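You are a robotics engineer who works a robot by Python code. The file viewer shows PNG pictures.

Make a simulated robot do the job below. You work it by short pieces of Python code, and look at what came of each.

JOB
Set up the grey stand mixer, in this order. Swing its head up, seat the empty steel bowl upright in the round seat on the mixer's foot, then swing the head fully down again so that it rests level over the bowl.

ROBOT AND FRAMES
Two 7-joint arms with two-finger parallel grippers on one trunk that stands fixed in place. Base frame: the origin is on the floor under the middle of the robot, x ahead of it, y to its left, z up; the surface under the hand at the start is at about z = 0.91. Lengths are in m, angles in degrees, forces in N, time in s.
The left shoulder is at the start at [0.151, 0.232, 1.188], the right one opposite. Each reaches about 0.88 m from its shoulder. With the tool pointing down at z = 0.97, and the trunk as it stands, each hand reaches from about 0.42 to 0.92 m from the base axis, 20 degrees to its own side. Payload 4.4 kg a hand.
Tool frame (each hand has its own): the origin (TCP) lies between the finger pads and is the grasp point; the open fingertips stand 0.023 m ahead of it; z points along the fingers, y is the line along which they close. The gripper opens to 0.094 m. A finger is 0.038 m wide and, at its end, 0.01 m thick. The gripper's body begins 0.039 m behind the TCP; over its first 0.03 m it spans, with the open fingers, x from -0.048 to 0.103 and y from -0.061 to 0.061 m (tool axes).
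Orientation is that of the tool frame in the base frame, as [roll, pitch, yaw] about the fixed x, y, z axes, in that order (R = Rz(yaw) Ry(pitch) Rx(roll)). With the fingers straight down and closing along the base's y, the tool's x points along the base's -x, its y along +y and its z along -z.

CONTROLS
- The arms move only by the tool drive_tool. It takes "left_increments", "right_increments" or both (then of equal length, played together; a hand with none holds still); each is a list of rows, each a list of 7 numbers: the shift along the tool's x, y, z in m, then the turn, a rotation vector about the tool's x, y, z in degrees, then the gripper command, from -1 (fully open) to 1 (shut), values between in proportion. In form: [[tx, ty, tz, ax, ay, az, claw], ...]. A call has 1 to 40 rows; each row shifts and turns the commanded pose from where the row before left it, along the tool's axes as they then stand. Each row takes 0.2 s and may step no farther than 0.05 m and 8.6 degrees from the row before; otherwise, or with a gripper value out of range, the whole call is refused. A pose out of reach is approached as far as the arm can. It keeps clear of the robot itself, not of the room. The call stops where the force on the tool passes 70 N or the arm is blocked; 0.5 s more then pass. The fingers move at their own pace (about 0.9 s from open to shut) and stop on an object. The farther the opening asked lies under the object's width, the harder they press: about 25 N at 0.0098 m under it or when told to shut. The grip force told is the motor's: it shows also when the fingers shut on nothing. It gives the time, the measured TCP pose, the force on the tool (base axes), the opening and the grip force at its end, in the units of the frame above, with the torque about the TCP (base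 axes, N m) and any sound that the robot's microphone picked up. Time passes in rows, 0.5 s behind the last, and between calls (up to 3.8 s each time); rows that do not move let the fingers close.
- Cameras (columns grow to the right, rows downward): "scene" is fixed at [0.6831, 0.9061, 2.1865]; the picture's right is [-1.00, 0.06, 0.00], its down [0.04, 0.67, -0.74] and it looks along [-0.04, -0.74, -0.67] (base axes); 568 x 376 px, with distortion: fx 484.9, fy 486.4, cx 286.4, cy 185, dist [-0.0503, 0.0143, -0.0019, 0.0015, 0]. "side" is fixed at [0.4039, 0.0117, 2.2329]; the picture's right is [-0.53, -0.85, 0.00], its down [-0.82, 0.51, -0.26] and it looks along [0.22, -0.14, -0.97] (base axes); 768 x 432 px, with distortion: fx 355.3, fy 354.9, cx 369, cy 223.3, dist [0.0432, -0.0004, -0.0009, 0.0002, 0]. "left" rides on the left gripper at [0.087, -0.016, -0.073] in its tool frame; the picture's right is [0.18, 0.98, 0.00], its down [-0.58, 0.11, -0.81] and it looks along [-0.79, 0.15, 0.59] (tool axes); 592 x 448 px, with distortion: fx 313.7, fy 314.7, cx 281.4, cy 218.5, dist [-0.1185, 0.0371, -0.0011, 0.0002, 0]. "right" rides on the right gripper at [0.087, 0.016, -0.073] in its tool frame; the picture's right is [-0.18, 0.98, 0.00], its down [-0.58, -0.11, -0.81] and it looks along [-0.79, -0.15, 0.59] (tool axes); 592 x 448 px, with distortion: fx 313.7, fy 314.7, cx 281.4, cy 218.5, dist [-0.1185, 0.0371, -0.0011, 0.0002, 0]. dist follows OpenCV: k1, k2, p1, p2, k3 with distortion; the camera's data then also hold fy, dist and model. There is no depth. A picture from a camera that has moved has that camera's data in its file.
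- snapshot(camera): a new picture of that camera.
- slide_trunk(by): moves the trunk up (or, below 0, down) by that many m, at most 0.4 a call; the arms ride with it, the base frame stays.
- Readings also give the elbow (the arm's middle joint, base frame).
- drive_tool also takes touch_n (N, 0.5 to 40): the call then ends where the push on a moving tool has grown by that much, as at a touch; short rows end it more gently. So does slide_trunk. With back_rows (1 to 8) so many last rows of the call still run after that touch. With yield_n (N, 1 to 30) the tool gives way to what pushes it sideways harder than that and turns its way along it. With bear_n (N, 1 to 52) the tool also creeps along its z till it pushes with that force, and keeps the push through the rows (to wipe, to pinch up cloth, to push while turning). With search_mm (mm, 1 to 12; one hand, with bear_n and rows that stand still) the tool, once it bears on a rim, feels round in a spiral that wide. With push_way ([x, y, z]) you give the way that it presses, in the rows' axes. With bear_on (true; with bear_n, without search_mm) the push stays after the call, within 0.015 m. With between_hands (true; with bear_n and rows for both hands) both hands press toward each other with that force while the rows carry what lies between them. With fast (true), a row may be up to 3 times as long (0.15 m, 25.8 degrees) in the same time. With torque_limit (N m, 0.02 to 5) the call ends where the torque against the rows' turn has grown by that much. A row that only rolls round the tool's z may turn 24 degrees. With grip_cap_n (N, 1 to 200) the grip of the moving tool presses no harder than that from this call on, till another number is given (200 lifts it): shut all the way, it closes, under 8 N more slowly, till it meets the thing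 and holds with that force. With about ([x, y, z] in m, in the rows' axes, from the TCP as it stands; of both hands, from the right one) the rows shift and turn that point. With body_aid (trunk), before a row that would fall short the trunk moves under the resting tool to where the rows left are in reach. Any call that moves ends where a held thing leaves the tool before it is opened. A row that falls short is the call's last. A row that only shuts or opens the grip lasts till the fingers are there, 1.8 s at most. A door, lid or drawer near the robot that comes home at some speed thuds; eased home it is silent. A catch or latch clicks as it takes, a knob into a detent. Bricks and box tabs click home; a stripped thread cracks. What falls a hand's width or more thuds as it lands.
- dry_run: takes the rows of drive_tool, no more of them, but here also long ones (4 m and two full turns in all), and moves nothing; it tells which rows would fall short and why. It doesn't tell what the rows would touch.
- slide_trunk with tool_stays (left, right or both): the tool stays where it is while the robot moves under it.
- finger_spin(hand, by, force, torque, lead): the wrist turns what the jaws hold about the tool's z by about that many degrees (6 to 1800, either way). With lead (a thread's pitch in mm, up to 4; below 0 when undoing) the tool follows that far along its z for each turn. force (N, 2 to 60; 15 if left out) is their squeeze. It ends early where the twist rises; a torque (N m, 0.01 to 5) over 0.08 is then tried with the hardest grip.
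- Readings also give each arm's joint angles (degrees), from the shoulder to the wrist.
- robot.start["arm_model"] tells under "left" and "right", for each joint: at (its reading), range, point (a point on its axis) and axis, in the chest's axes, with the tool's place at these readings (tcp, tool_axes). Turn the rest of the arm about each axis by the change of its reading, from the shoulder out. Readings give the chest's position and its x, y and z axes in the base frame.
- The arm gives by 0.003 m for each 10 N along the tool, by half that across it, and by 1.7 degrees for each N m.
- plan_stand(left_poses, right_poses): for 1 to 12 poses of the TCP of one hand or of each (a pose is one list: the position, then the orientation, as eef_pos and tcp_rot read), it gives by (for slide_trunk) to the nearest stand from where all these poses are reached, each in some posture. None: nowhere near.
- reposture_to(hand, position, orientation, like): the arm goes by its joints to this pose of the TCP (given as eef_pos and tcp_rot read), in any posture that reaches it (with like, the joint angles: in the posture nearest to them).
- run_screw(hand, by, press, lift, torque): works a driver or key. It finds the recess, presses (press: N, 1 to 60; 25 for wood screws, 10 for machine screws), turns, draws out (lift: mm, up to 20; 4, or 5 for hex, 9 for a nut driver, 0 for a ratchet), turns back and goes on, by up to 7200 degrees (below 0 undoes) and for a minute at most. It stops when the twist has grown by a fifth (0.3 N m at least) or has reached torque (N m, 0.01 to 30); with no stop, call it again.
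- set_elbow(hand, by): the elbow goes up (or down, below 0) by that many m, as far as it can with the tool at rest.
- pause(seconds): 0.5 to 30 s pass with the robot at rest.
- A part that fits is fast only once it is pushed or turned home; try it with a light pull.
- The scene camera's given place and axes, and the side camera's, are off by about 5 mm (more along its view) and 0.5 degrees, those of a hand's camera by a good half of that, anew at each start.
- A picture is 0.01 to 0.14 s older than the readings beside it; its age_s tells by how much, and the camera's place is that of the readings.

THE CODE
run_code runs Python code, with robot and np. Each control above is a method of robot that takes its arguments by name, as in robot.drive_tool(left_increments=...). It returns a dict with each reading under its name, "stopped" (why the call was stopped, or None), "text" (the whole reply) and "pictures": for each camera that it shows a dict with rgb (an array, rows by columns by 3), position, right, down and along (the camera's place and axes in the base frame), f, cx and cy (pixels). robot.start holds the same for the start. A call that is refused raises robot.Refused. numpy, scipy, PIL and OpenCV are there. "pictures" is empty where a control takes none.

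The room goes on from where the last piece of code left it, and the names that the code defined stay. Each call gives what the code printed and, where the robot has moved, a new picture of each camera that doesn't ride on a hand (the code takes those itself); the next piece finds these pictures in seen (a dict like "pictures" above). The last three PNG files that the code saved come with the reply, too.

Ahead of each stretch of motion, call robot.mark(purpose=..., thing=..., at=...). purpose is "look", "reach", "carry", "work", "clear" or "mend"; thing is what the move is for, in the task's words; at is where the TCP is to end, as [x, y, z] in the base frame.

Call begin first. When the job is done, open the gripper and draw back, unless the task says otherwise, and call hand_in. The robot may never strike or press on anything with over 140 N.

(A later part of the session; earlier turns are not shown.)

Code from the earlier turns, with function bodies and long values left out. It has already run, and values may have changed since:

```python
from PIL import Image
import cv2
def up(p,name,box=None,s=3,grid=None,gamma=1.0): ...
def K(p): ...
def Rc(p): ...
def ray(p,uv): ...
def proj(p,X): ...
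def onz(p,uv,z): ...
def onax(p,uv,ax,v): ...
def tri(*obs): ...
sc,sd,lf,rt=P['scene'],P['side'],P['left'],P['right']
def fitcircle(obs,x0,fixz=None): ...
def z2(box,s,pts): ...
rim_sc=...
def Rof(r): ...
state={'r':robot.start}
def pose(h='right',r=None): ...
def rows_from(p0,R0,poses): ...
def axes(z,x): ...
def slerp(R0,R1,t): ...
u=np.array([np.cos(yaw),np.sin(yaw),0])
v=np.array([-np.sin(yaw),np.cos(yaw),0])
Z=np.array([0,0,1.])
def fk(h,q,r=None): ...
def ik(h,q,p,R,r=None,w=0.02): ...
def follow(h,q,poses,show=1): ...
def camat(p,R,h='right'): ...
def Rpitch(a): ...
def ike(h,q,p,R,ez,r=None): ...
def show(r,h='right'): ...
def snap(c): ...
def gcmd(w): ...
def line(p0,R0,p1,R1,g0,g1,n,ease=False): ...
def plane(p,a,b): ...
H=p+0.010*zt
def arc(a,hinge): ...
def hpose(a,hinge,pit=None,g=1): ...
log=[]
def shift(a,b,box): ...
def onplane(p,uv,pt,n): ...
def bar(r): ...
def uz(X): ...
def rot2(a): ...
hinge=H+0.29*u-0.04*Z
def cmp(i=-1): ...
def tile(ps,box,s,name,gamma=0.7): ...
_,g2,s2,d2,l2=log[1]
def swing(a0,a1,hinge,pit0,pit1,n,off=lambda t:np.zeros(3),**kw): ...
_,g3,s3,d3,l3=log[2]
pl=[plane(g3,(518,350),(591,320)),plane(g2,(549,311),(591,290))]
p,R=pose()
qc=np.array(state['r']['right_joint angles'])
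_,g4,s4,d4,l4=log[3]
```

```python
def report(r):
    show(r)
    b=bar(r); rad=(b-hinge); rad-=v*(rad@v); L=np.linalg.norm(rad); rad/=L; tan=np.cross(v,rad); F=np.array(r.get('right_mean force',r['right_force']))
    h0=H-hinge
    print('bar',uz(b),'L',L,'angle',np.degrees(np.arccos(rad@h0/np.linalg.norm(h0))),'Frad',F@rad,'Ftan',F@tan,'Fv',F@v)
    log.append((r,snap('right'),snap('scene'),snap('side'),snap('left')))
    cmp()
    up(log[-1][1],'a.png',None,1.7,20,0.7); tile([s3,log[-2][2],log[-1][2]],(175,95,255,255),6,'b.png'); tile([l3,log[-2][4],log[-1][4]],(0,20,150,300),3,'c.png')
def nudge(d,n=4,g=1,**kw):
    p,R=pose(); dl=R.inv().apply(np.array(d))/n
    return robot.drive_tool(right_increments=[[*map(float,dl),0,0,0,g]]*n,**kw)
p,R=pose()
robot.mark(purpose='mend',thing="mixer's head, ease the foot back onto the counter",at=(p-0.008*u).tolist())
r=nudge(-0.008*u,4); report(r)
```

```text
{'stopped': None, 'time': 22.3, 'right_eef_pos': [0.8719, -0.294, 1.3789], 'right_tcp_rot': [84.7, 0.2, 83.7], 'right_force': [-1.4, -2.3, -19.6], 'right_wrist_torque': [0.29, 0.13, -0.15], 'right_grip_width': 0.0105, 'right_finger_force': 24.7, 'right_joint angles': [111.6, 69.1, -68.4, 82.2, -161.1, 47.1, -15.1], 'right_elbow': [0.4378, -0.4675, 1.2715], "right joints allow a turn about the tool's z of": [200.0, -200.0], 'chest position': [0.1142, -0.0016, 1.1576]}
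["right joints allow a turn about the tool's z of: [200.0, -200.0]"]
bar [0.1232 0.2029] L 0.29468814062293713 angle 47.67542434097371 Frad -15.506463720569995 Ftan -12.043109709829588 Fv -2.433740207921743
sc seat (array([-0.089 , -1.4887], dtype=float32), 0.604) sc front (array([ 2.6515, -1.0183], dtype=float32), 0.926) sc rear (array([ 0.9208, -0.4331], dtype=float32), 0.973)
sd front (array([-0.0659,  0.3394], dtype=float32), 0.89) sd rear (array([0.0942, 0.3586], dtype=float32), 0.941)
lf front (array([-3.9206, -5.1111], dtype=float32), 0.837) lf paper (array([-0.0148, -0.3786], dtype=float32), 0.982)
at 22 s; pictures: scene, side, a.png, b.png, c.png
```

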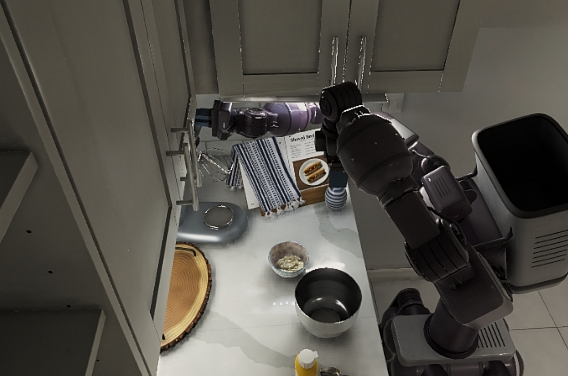

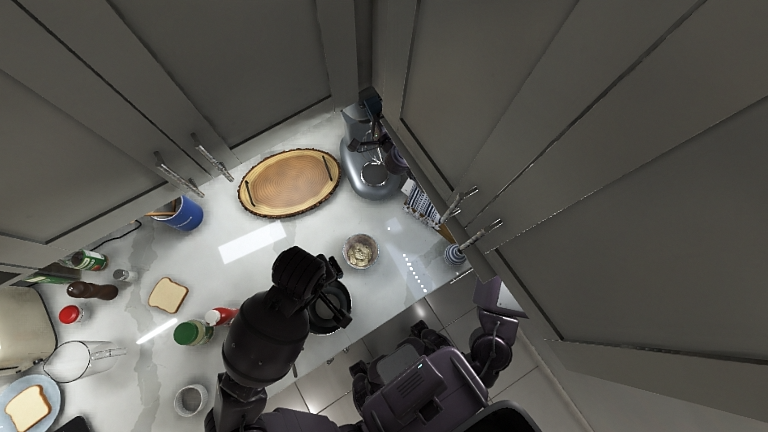

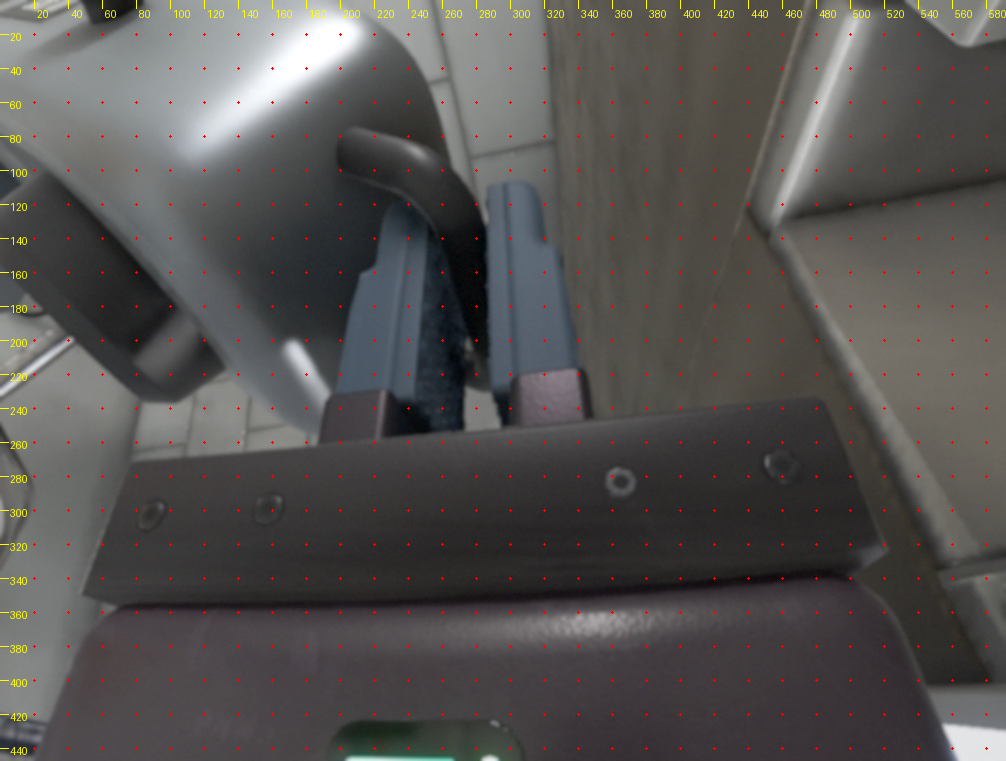

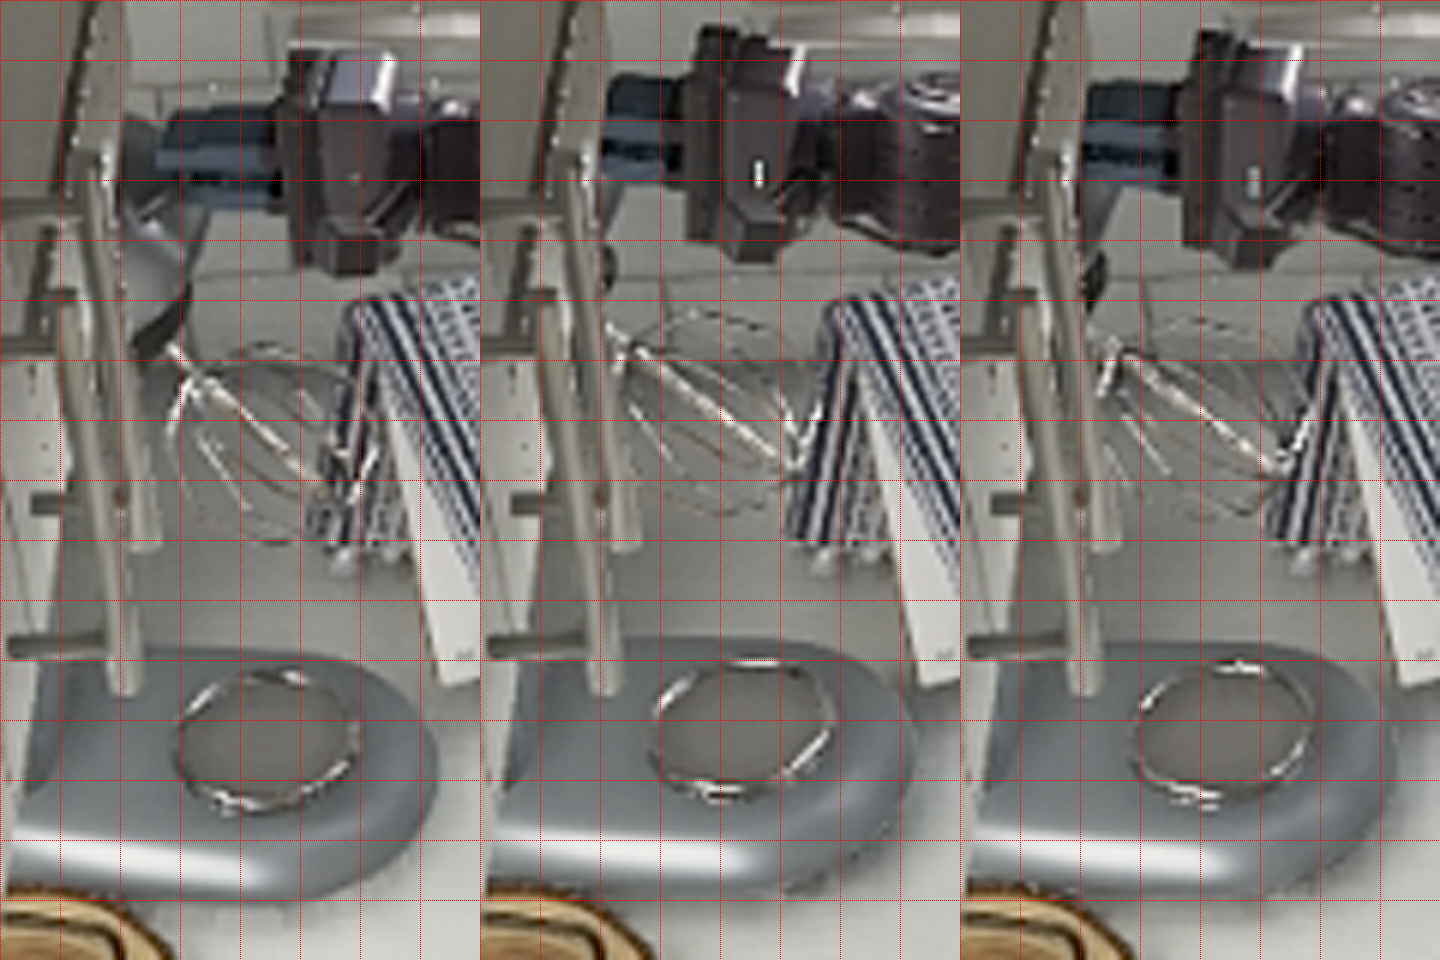

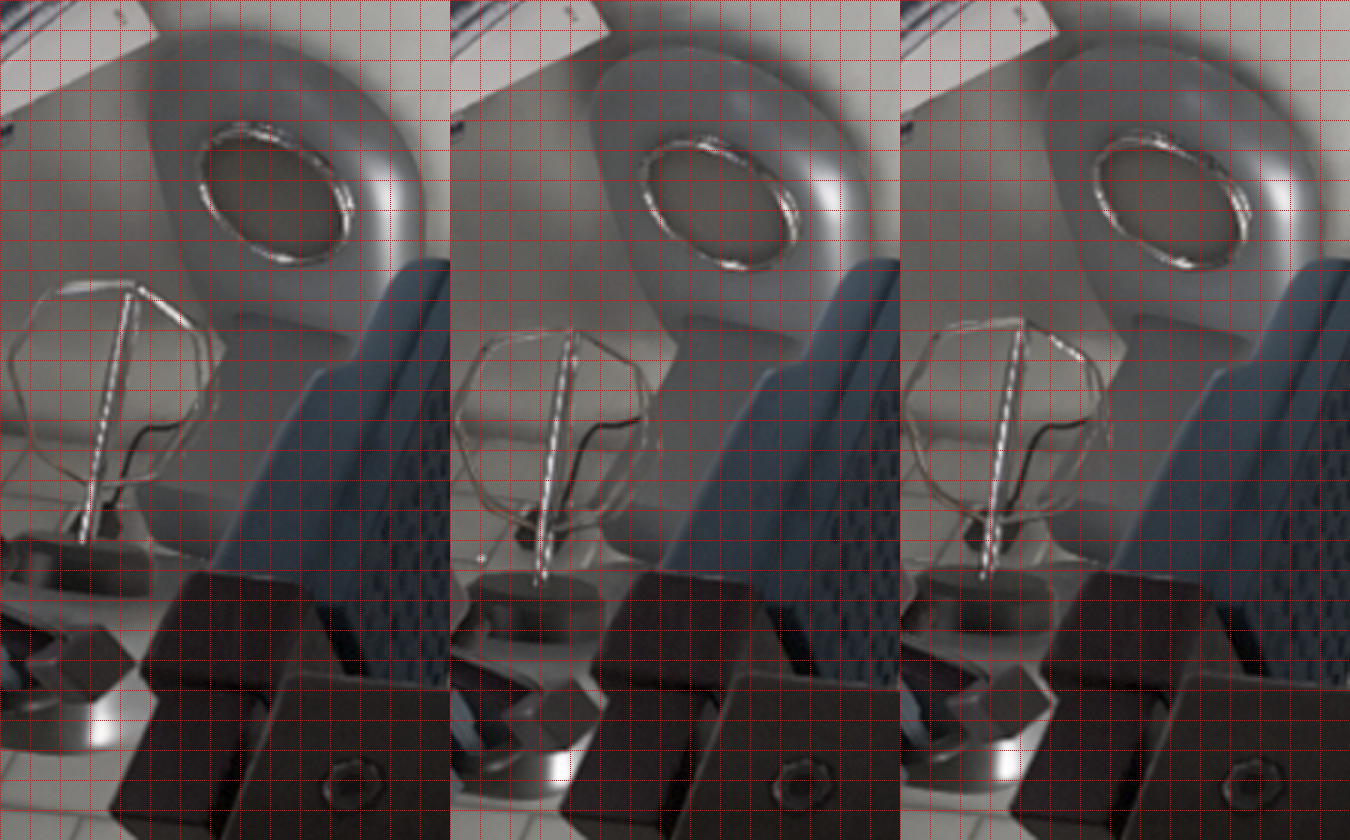

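```python
p,R=pose()
d=-0.011*u-0.013*Z
robot.mark(purpose='mend',thing="mixer's head, ease the foot back onto the counter",at=(p+d).tolist())
r=nudge(d,6); report(r)
```

```text
{'stopped': None, 'time': 23.8, 'right_eef_pos': [0.8585, -0.2939, 1.3735], 'right_tcp_rot': [83.9, -0.1, 83.8], 'right_force': [-7.1, -1.2, -6.2], 'right_wrist_torque': [0.25, 0.01, -0.09], 'right_grip_width': 0.0105, 'right_finger_force': 24.9, 'right_joint angles': [110.2, 70.6, -67.6, 85.9, -162.8, 48.4, -13.2], 'right_elbow': [0.4297, -0.4793, 1.2665], "right joints allow a turn about the tool's z of": [200.0, -190.0], 'chest position': [0.1121, -0.001, 1.1587]}
["right joints allow a turn about the tool's z of: [200.0, -190.0]"]
bar [0.1099 0.1977] L 0.29823540347756233 angle 44.987830046417464 Frad -0.7518433778063371 Ftan -9.272446706961906 Fv -1.9355783636422674
sc seat (array([-0.0978,  0.0225], dtype=float32), 0.605) sc front (array([ 0.642 , -0.0813], dtype=float32), 0.957) sc rear (array([-0.4079, -0.0983], dtype=float32), 0.975)
sd front (array([-0.2218,  0.4482], dtype=float32), 0.864) sd rear (array([-0.0174,  0.0846], dtype=float32), 0.991)
lf front (array([0.9874, 1.341 ], dtype=float32), 0.882) lf paper (array([0.0871, 0.4934], dtype=float32), 0.971)
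at 24 s; pictures: scene, side, a.png, b.png, c.png
```

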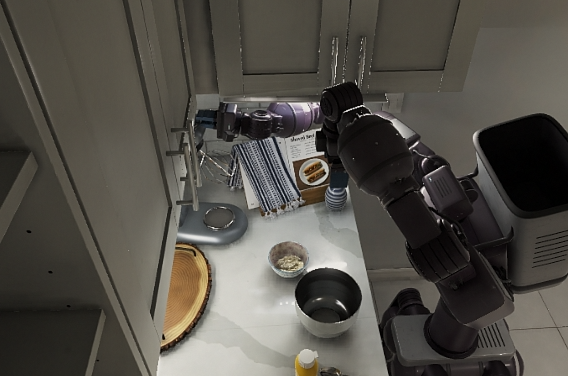

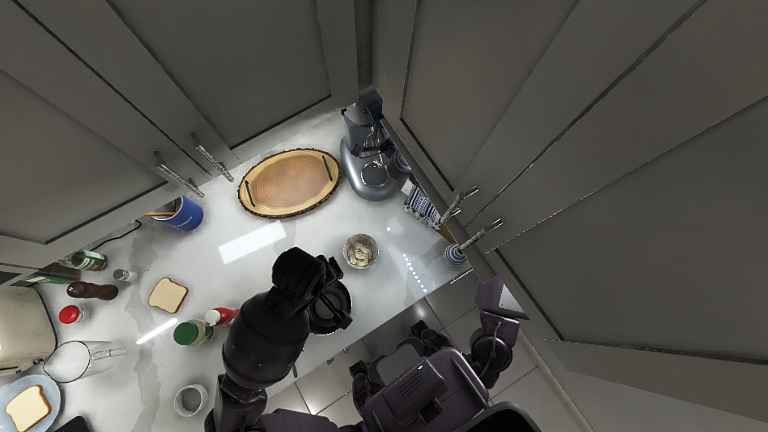

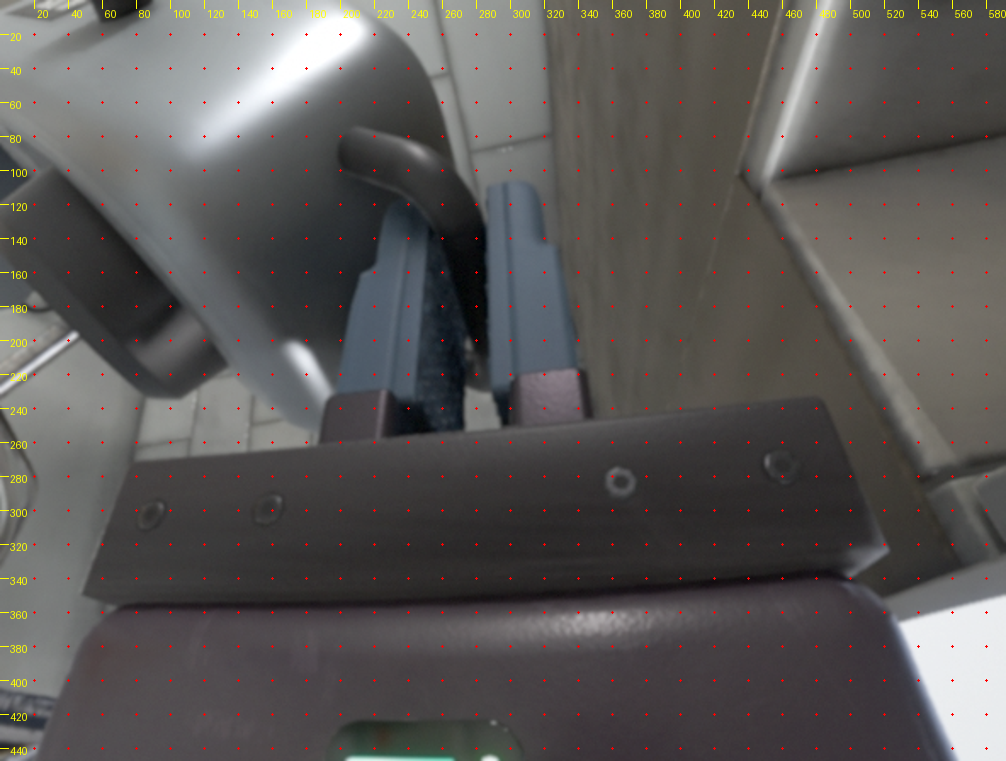

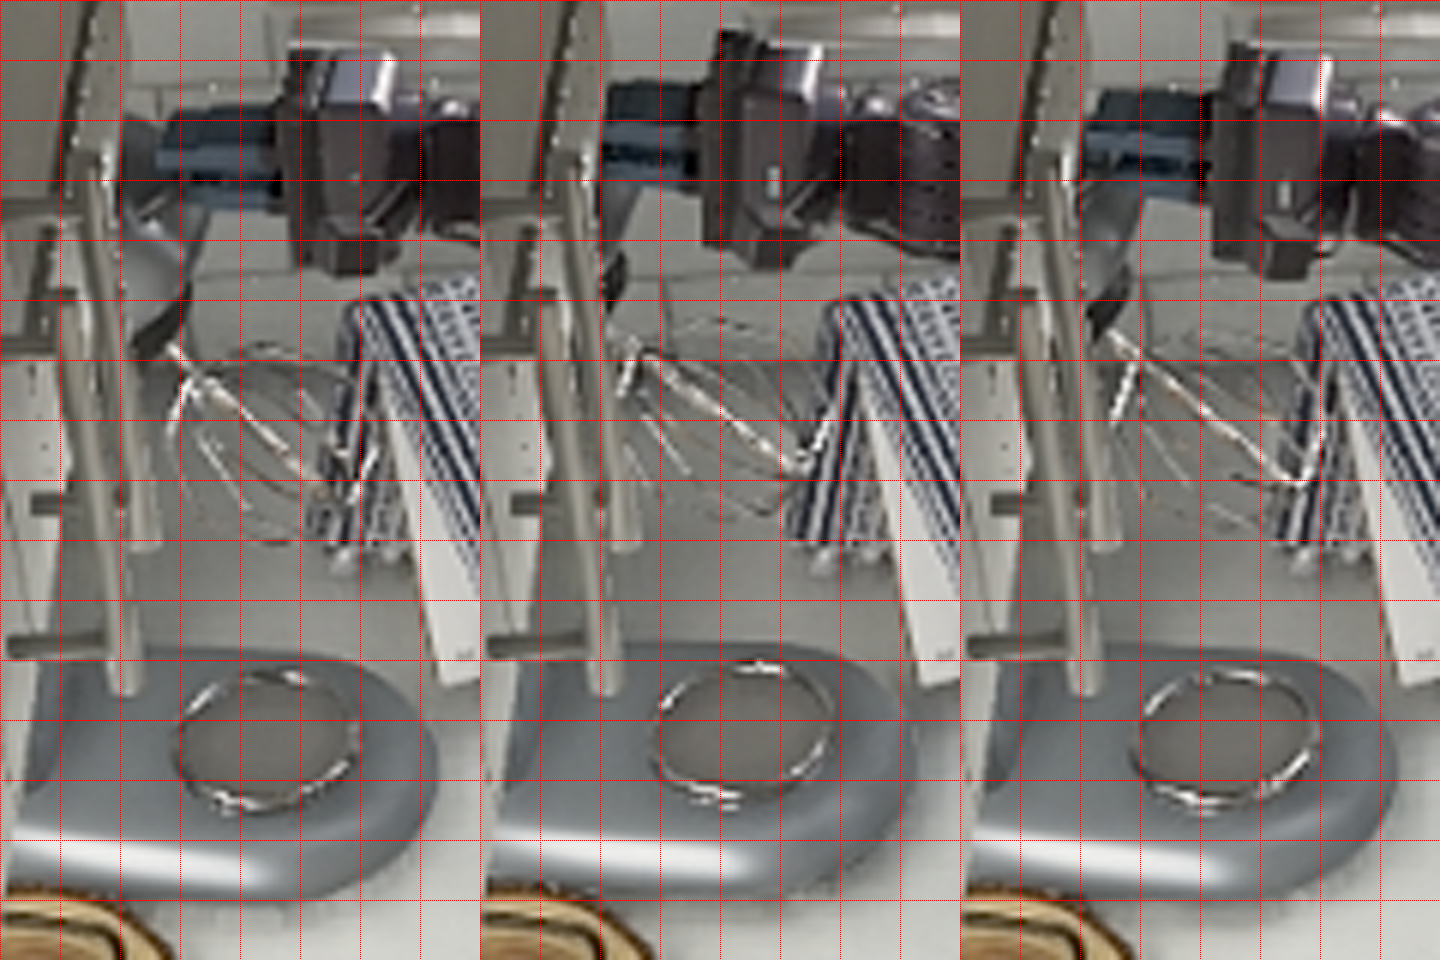

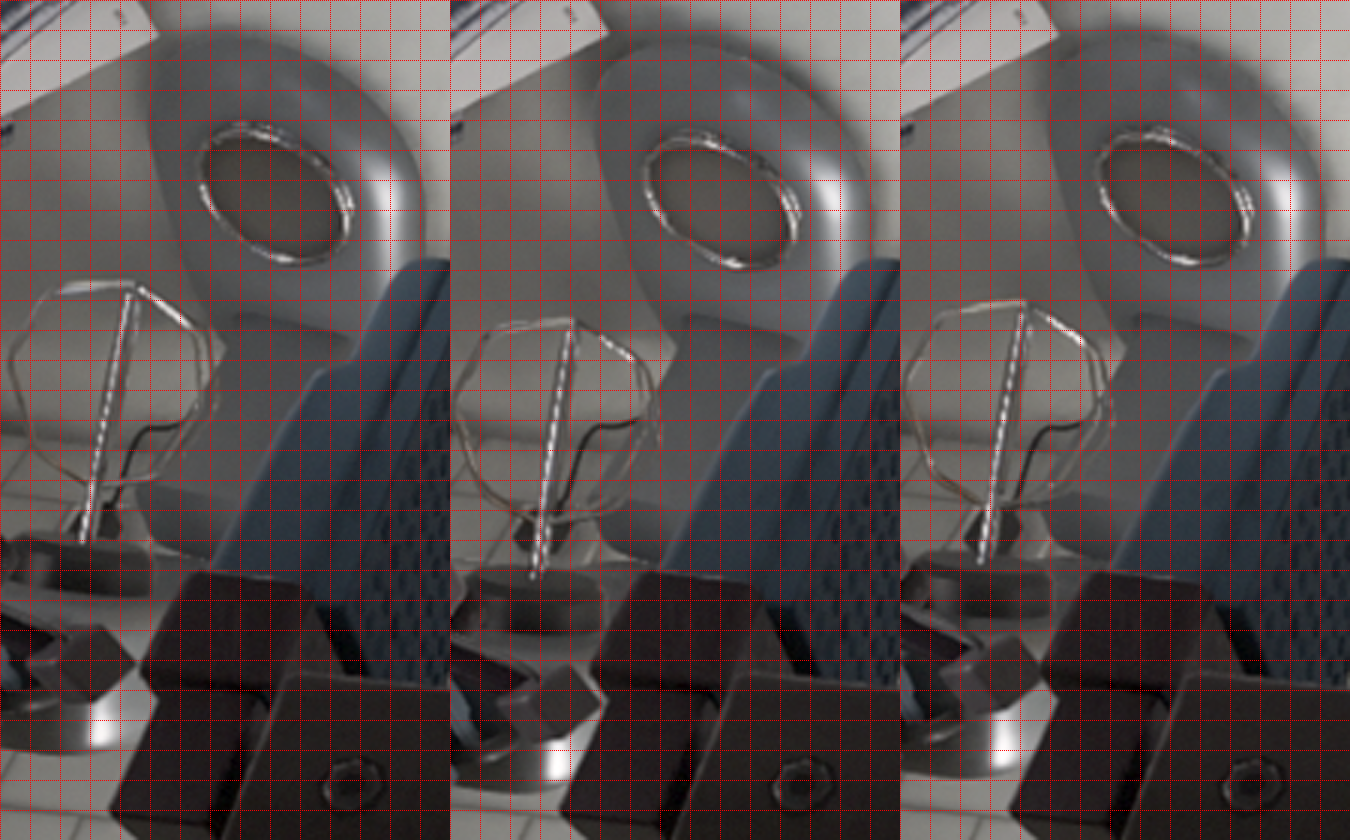

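```python
p,R=pose()
d=-0.0035*u-0.003*Z
robot.mark(purpose='work',thing="mixer's head, take the load off at its top stop",at=(p+d).tolist())
r=nudge(d,3); report(r)
```

```text
{'stopped': None, 'time': 24.7, 'right_eef_pos': [0.853, -0.2937, 1.3719], 'right_tcp_rot': [83.6, 0.0, 84.1], 'right_force': [-8.0, -2.7, -2.9], 'right_wrist_torque': [0.24, -0.05, -0.02], 'right_grip_width': 0.0104, 'right_finger_force': 25.5, 'right_joint angles': [109.7, 71.1, -67.3, 87.2, -163.4, 48.9, -12.6], 'right_elbow': [0.4312, -0.4813, 1.2672], "right joints allow a turn about the tool's z of": [190.0, -180.0], 'chest position': [0.1118, -0.0009, 1.1587]}
["right joints allow a turn about the tool's z of: [190.0, -180.0]"]
bar [0.1044 0.1961] L 0.300368768083683 angle 43.97384632136812 Frad 2.4629400196103646 Ftan -7.825177899379998 Fv -3.521436823635566
sc seat (array([0.004 , 0.3173], dtype=float32), 0.564) sc front (array([0.6651, 0.0564], dtype=float32), 0.97) sc rear (array([-1.3957, -0.0806], dtype=float32), 0.974)
sd front (array([-0.3798,  0.3755], dtype=float32), 0.873) sd rear (array([-0.0284,  0.0737], dtype=float32), 0.993)
lf front (array([0.8172, 0.7489], dtype=float32), 0.888) lf paper (array([0.1139, 0.6454], dtype=float32), 0.989)
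at 25 s; pictures: scene, side, a.png, b.png, c.png
```

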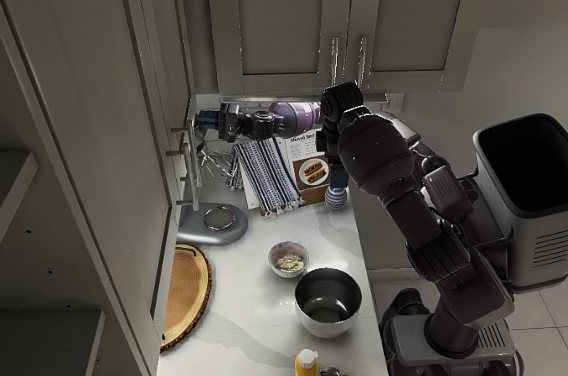

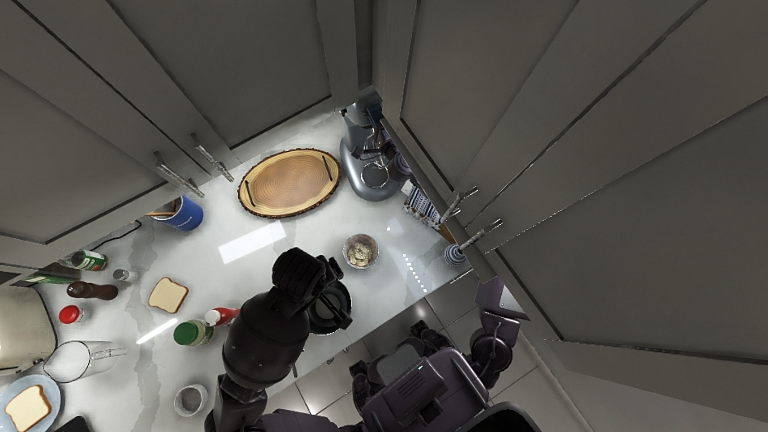

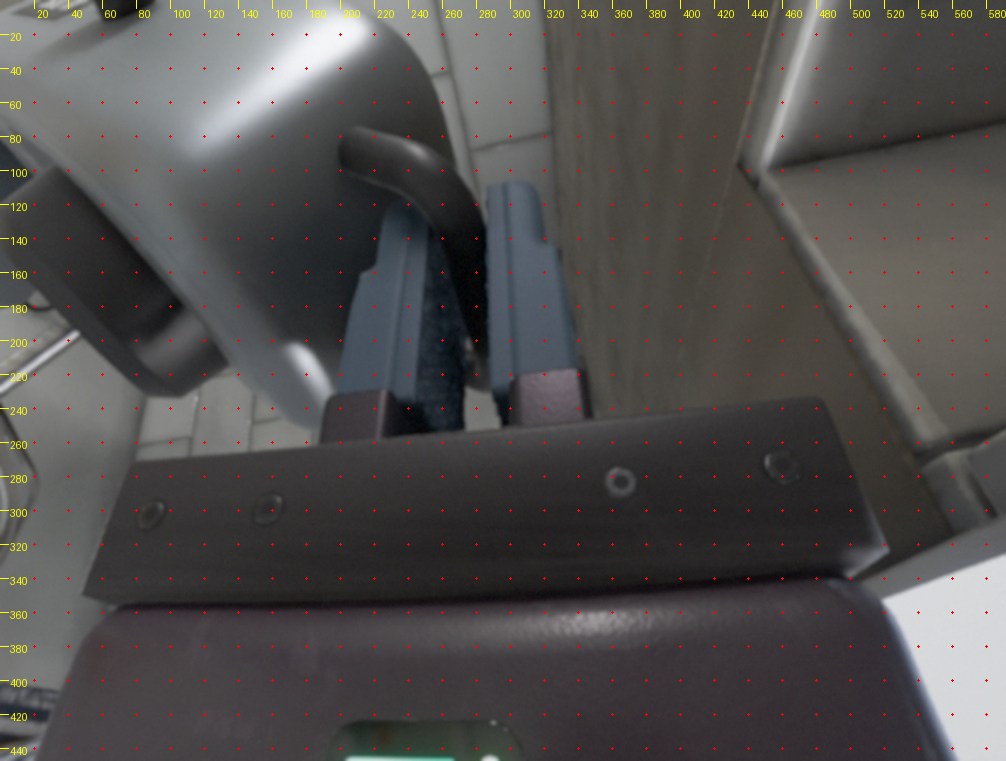

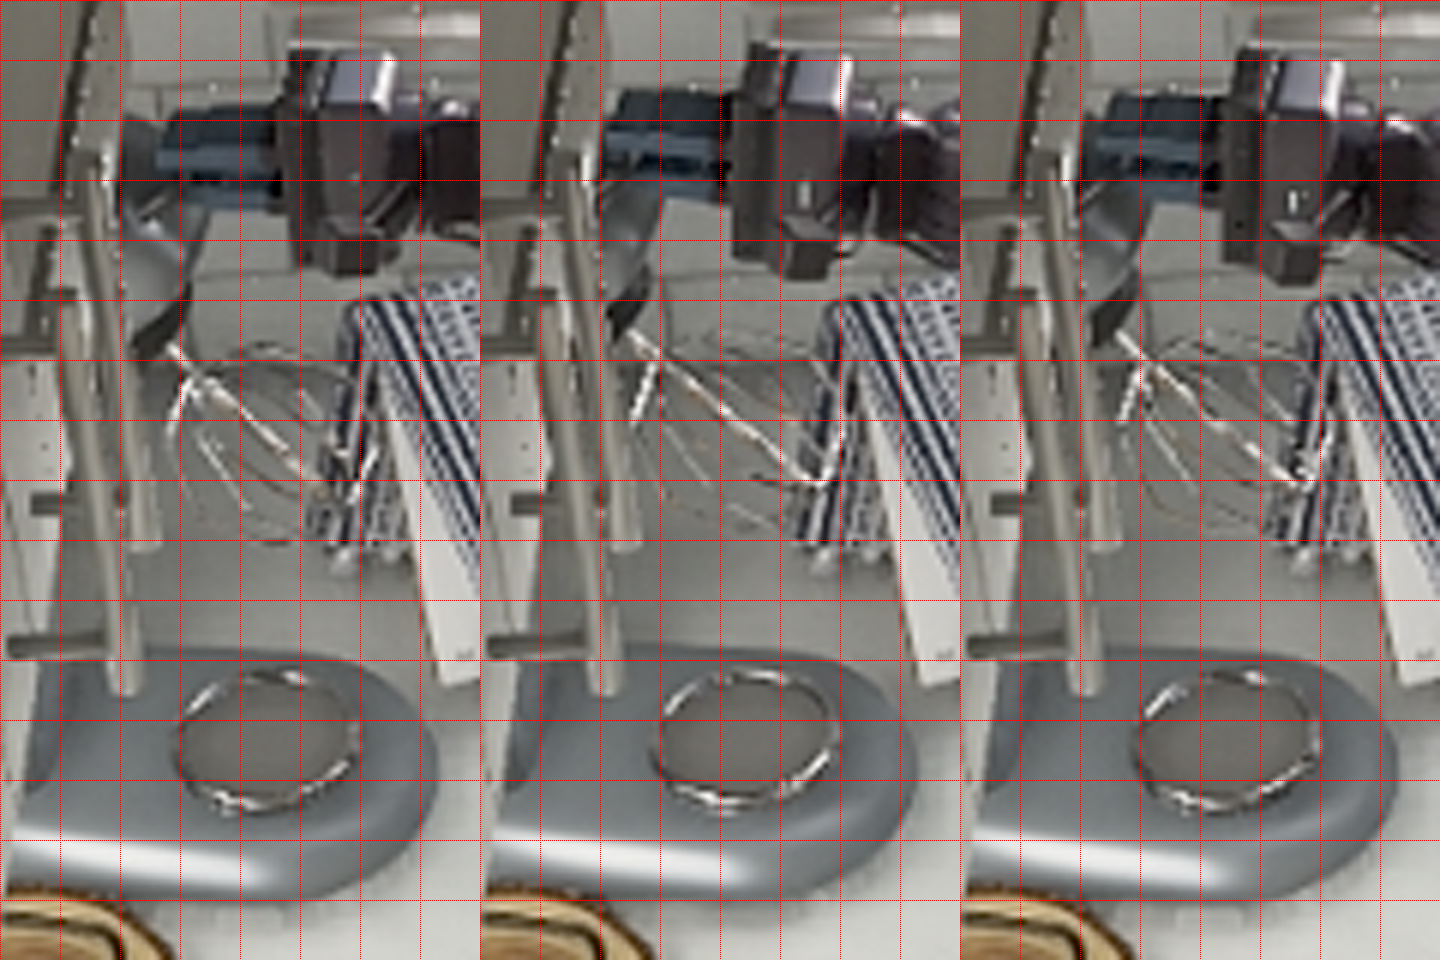

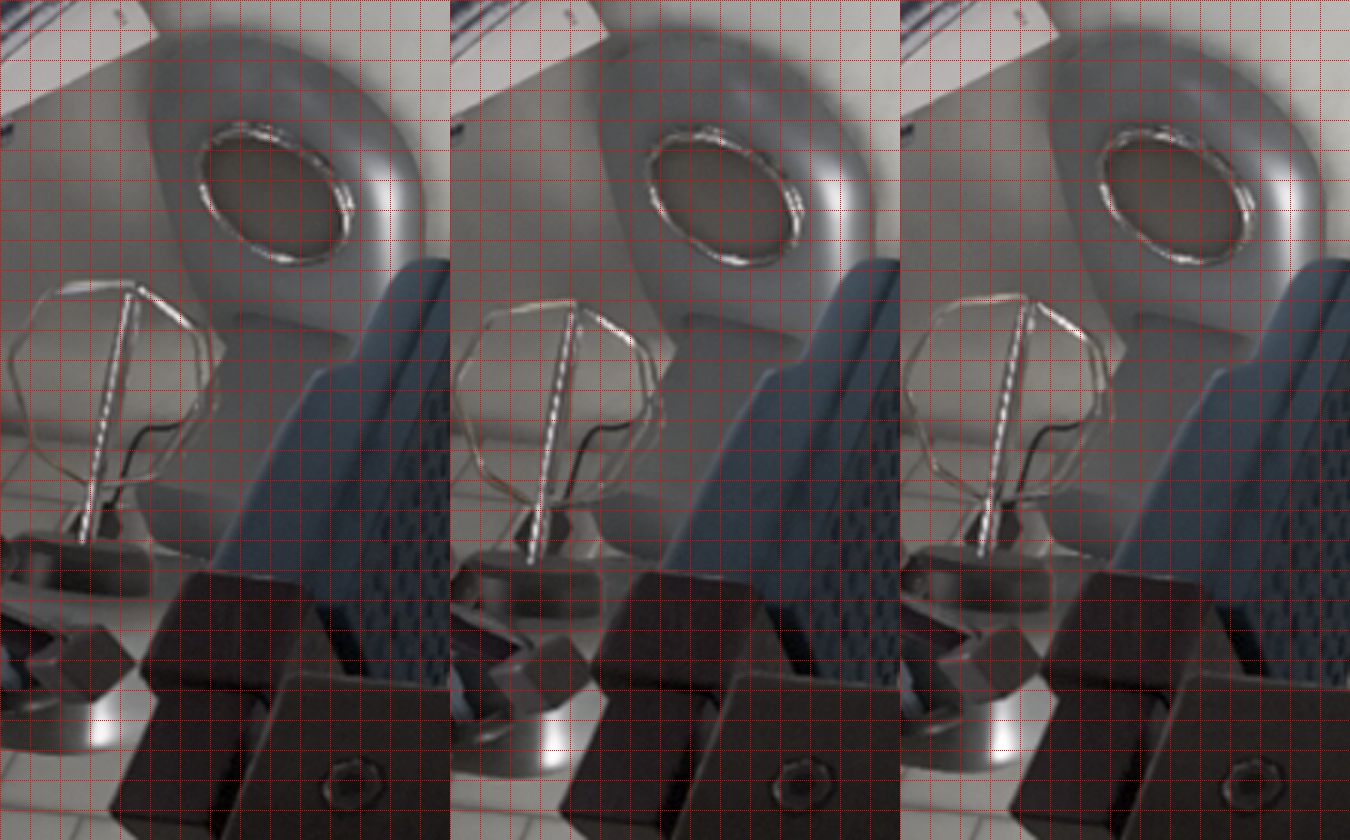

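```python
p,R=pose()
d=-0.005*u-0.003*Z
robot.mark(purpose='work',thing="mixer's head, take the load off at its top stop",at=(p+d).tolist())
dl=R.inv().apply(d)/3
r=robot.drive_tool(right_increments=[[*map(float,dl),0,0,0,1]]*3+[[0,0,0,0,0,0,1]]*3); report(r)
```

```text
{'stopped': None, 'time': 26.0, 'right_eef_pos': [0.8496, -0.292, 1.3695], 'right_tcp_rot': [83.5, 0.0, 84.1], 'right_force': [-2.7, -0.8, 3.0], 'right_mean force': [-2.71, -0.53, 3.18], 'right_wrist_torque': [0.27, -0.12, -0.01], 'right_grip_width': 0.0104, 'right_finger_force': 25.3, 'right_joint angles': [112.0, 72.1, -71.5, 88.1, -163.9, 48.5, -9.4], 'right_elbow': [0.4241, -0.482, 1.2743], "right joints allow a turn about the tool's z of": [190.0, -170.0], 'chest position': [0.1112, -0.0005, 1.1576]}
["right joints allow a turn about the tool's z of: [190.0, -170.0]"]
bar [0.1008 0.1938] L 0.3007268341728032 angle 43.15988494503768 Frad 4.1325636533589165 Ftan -0.05118746103067701 Fv -0.8103687400005258
sc seat (array([ 0.232, -0.01 ], dtype=float32), 0.453) sc front (array([0.9126, 0.1202], dtype=float32), 0.952) sc rear (array([2.2614, 0.5822], dtype=float32), 0.974)
sd front (array([-0.4334,  0.357 ], dtype=float32), 0.841) sd rear (array([-0.0393,  0.0447], dtype=float32), 0.993)
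lf front (array([0.3016, 0.2381], dtype=float32), 0.889) lf paper (array([0.0111, 0.5248], dtype=float32), 0.991)
at 26 s; pictures: scene, side, a.png, b.png, c.png
```

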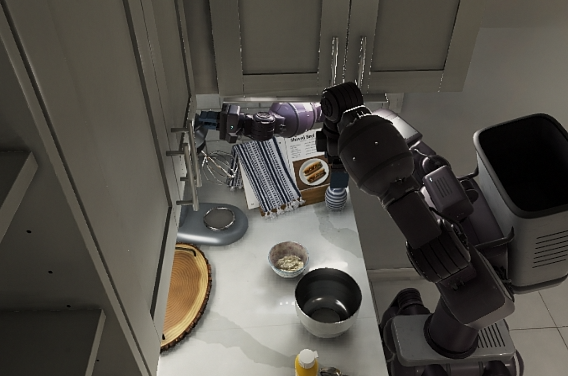

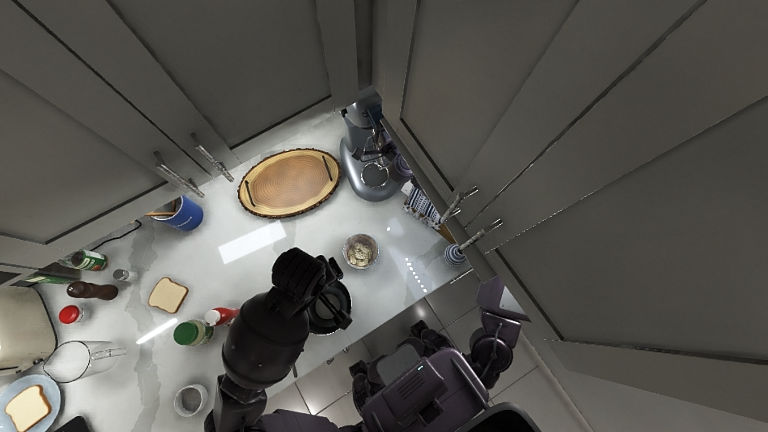

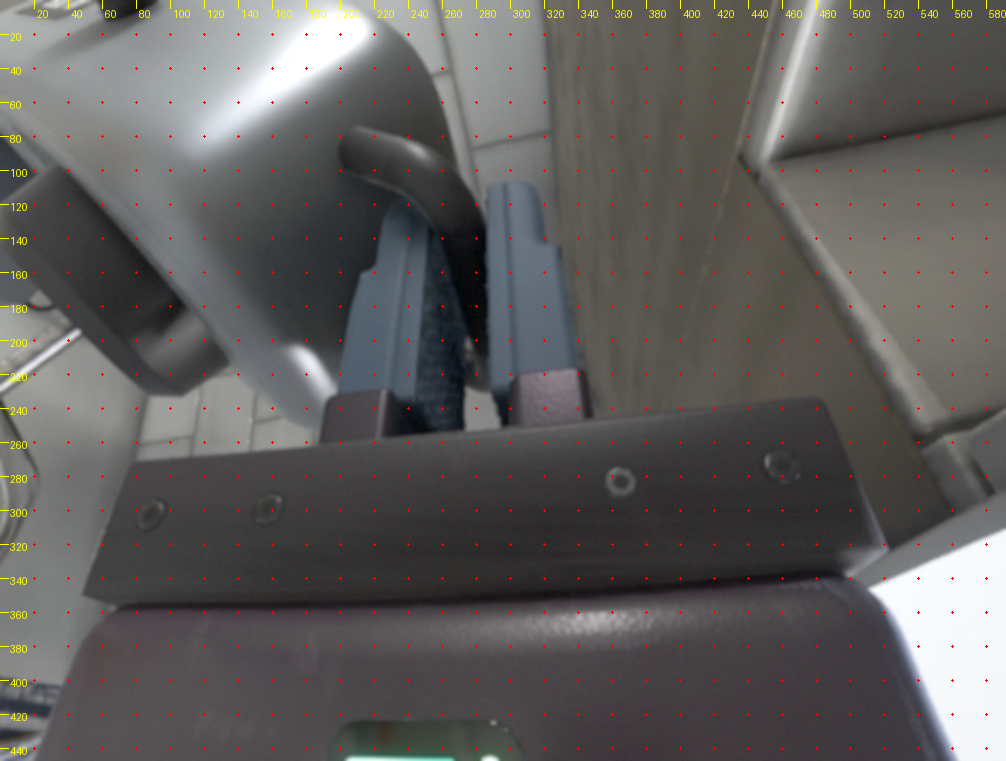

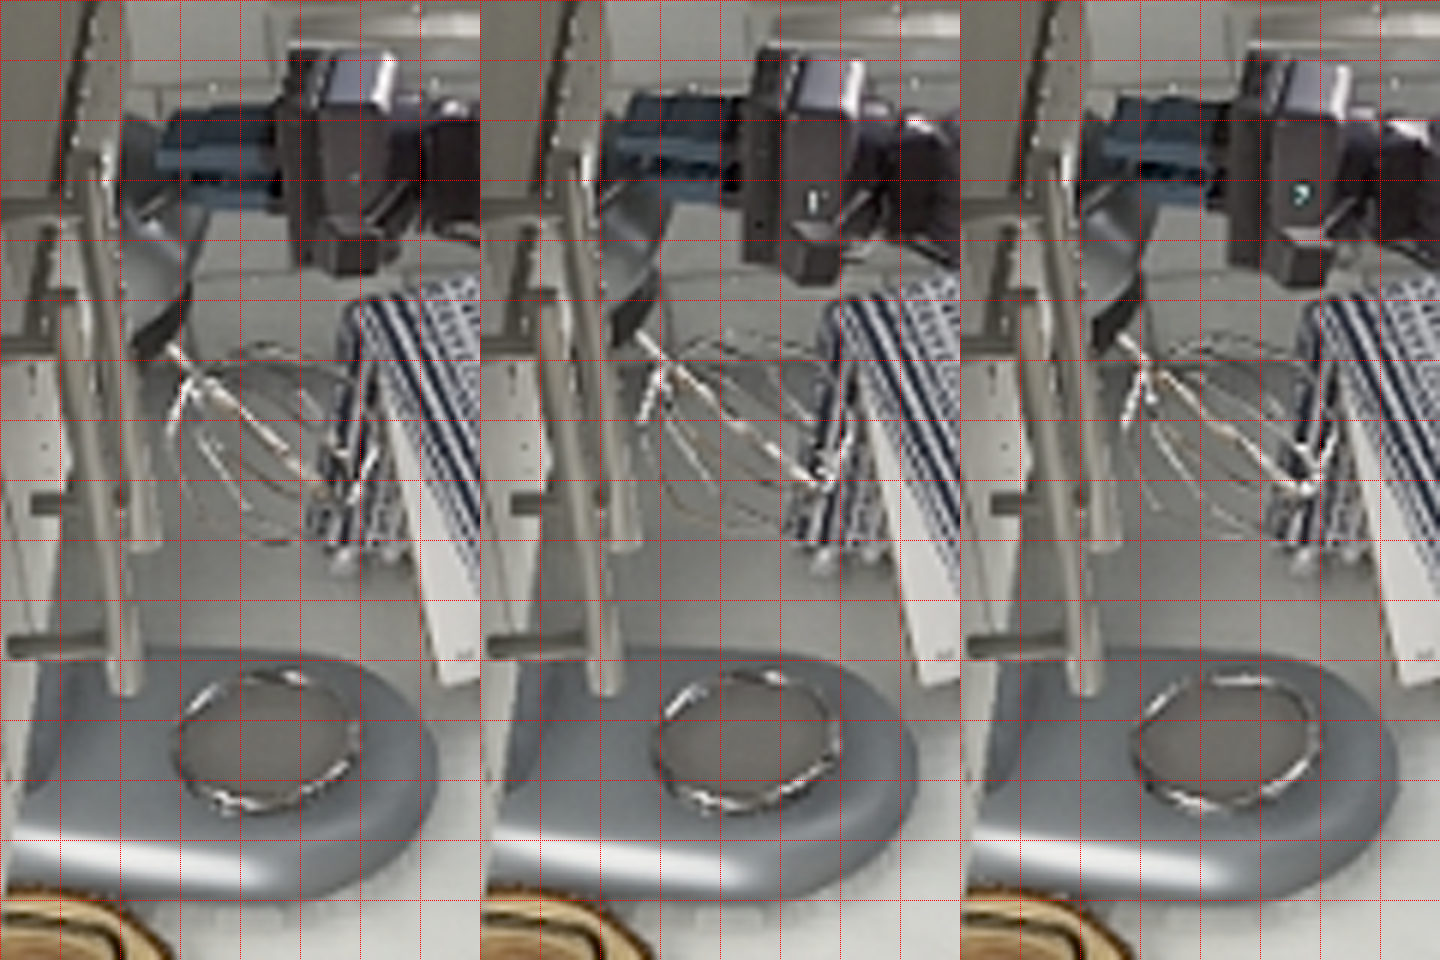

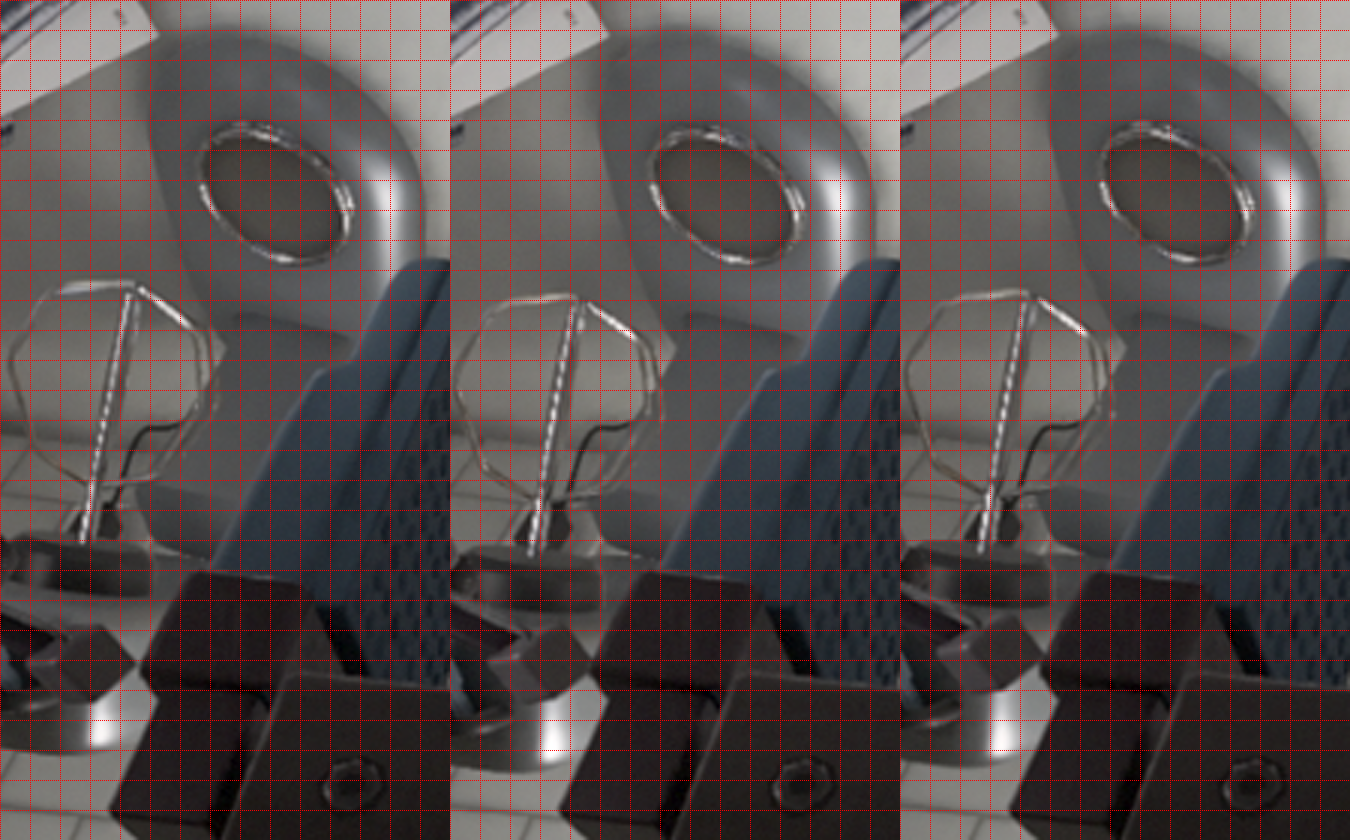

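```python
top_state=state['r']; top_pics=log[-1]
def avg(c,n=6):
    ps=[snap(c) for _ in range(n)]; p=dict(ps[0]); p['rgb']=np.mean([x['rgb'] for x in ps],0).astype(np.uint8); return p
S=avg('scene');D=avg('side');L=avg('left')
def draw(p,curves,name,box,s,gamma=0.6):
    rgb=(255*(p['rgb'][box[1]:box[3],box[0]:box[2]]/255.)**gamma).astype(np.uint8)
    im=cv2.resize(rgb,None,fx=s,fy=s,interpolation=cv2.INTER_CUBIC)
    cols=[(255,0,0),(0,255,0),(0,160,255),(255,255,0),(255,0,255),(0,255,255)]
    for i,c in enumerate(curves):
        uv=((proj(p,c)+0.5-np.array(box[:2]))*s)
        cv2.polylines(im,[np.round(uv*16).astype(np.int32)],False,cols[i%6],1,cv2.LINE_AA,4)
    Image.fromarray(im).save(name)
def circ(c,r,a=np.array([1,0,0.]),b=np.array([0,1,0.]),n=60):
    t=np.linspace(0,2*np.pi,n); return np.array(c)+r*(np.outer(np.cos(t),a)+np.outer(np.sin(t),b))
c,_=fitcircle([(sc,rim_sc)],[0.52,0.13,0.1,1.03],fixz=1.05);print(c)
draw(S,[circ([c[0],c[1],z],r) for z,r in((1.05,c[2]),(1.0,0.088),(0.96,0.078),(0.915,0.048))],'a.png',(285,258,370,345),12,1.3)
up(S,'b.png',(190,90,320,195),8,10,0.55)
up(log[0][3],'c.png',(350,135,450,235),10,10,0.55)
for T in ([0.85,-0.2,1.06],[0.83,-0.2,1.06],[0.80,-0.21,1.06]):
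    print(robot.plan_stand(left_poses=[T+[180,0,180]])['text'])
for T in ([0.84,-0.385,1.06],[0.87,-0.385,1.06],[0.90,-0.37,1.06]):
    print(robot.plan_stand(right_poses=[T+[180,0,180]])['text'])
```

```text
[0.5191 0.116  0.0937]
by: None
by: None
by: None
by: -0.1
by: -0.1
by: None
at 26 s; pictures: scene, side, a.png, b.png, c.png
```

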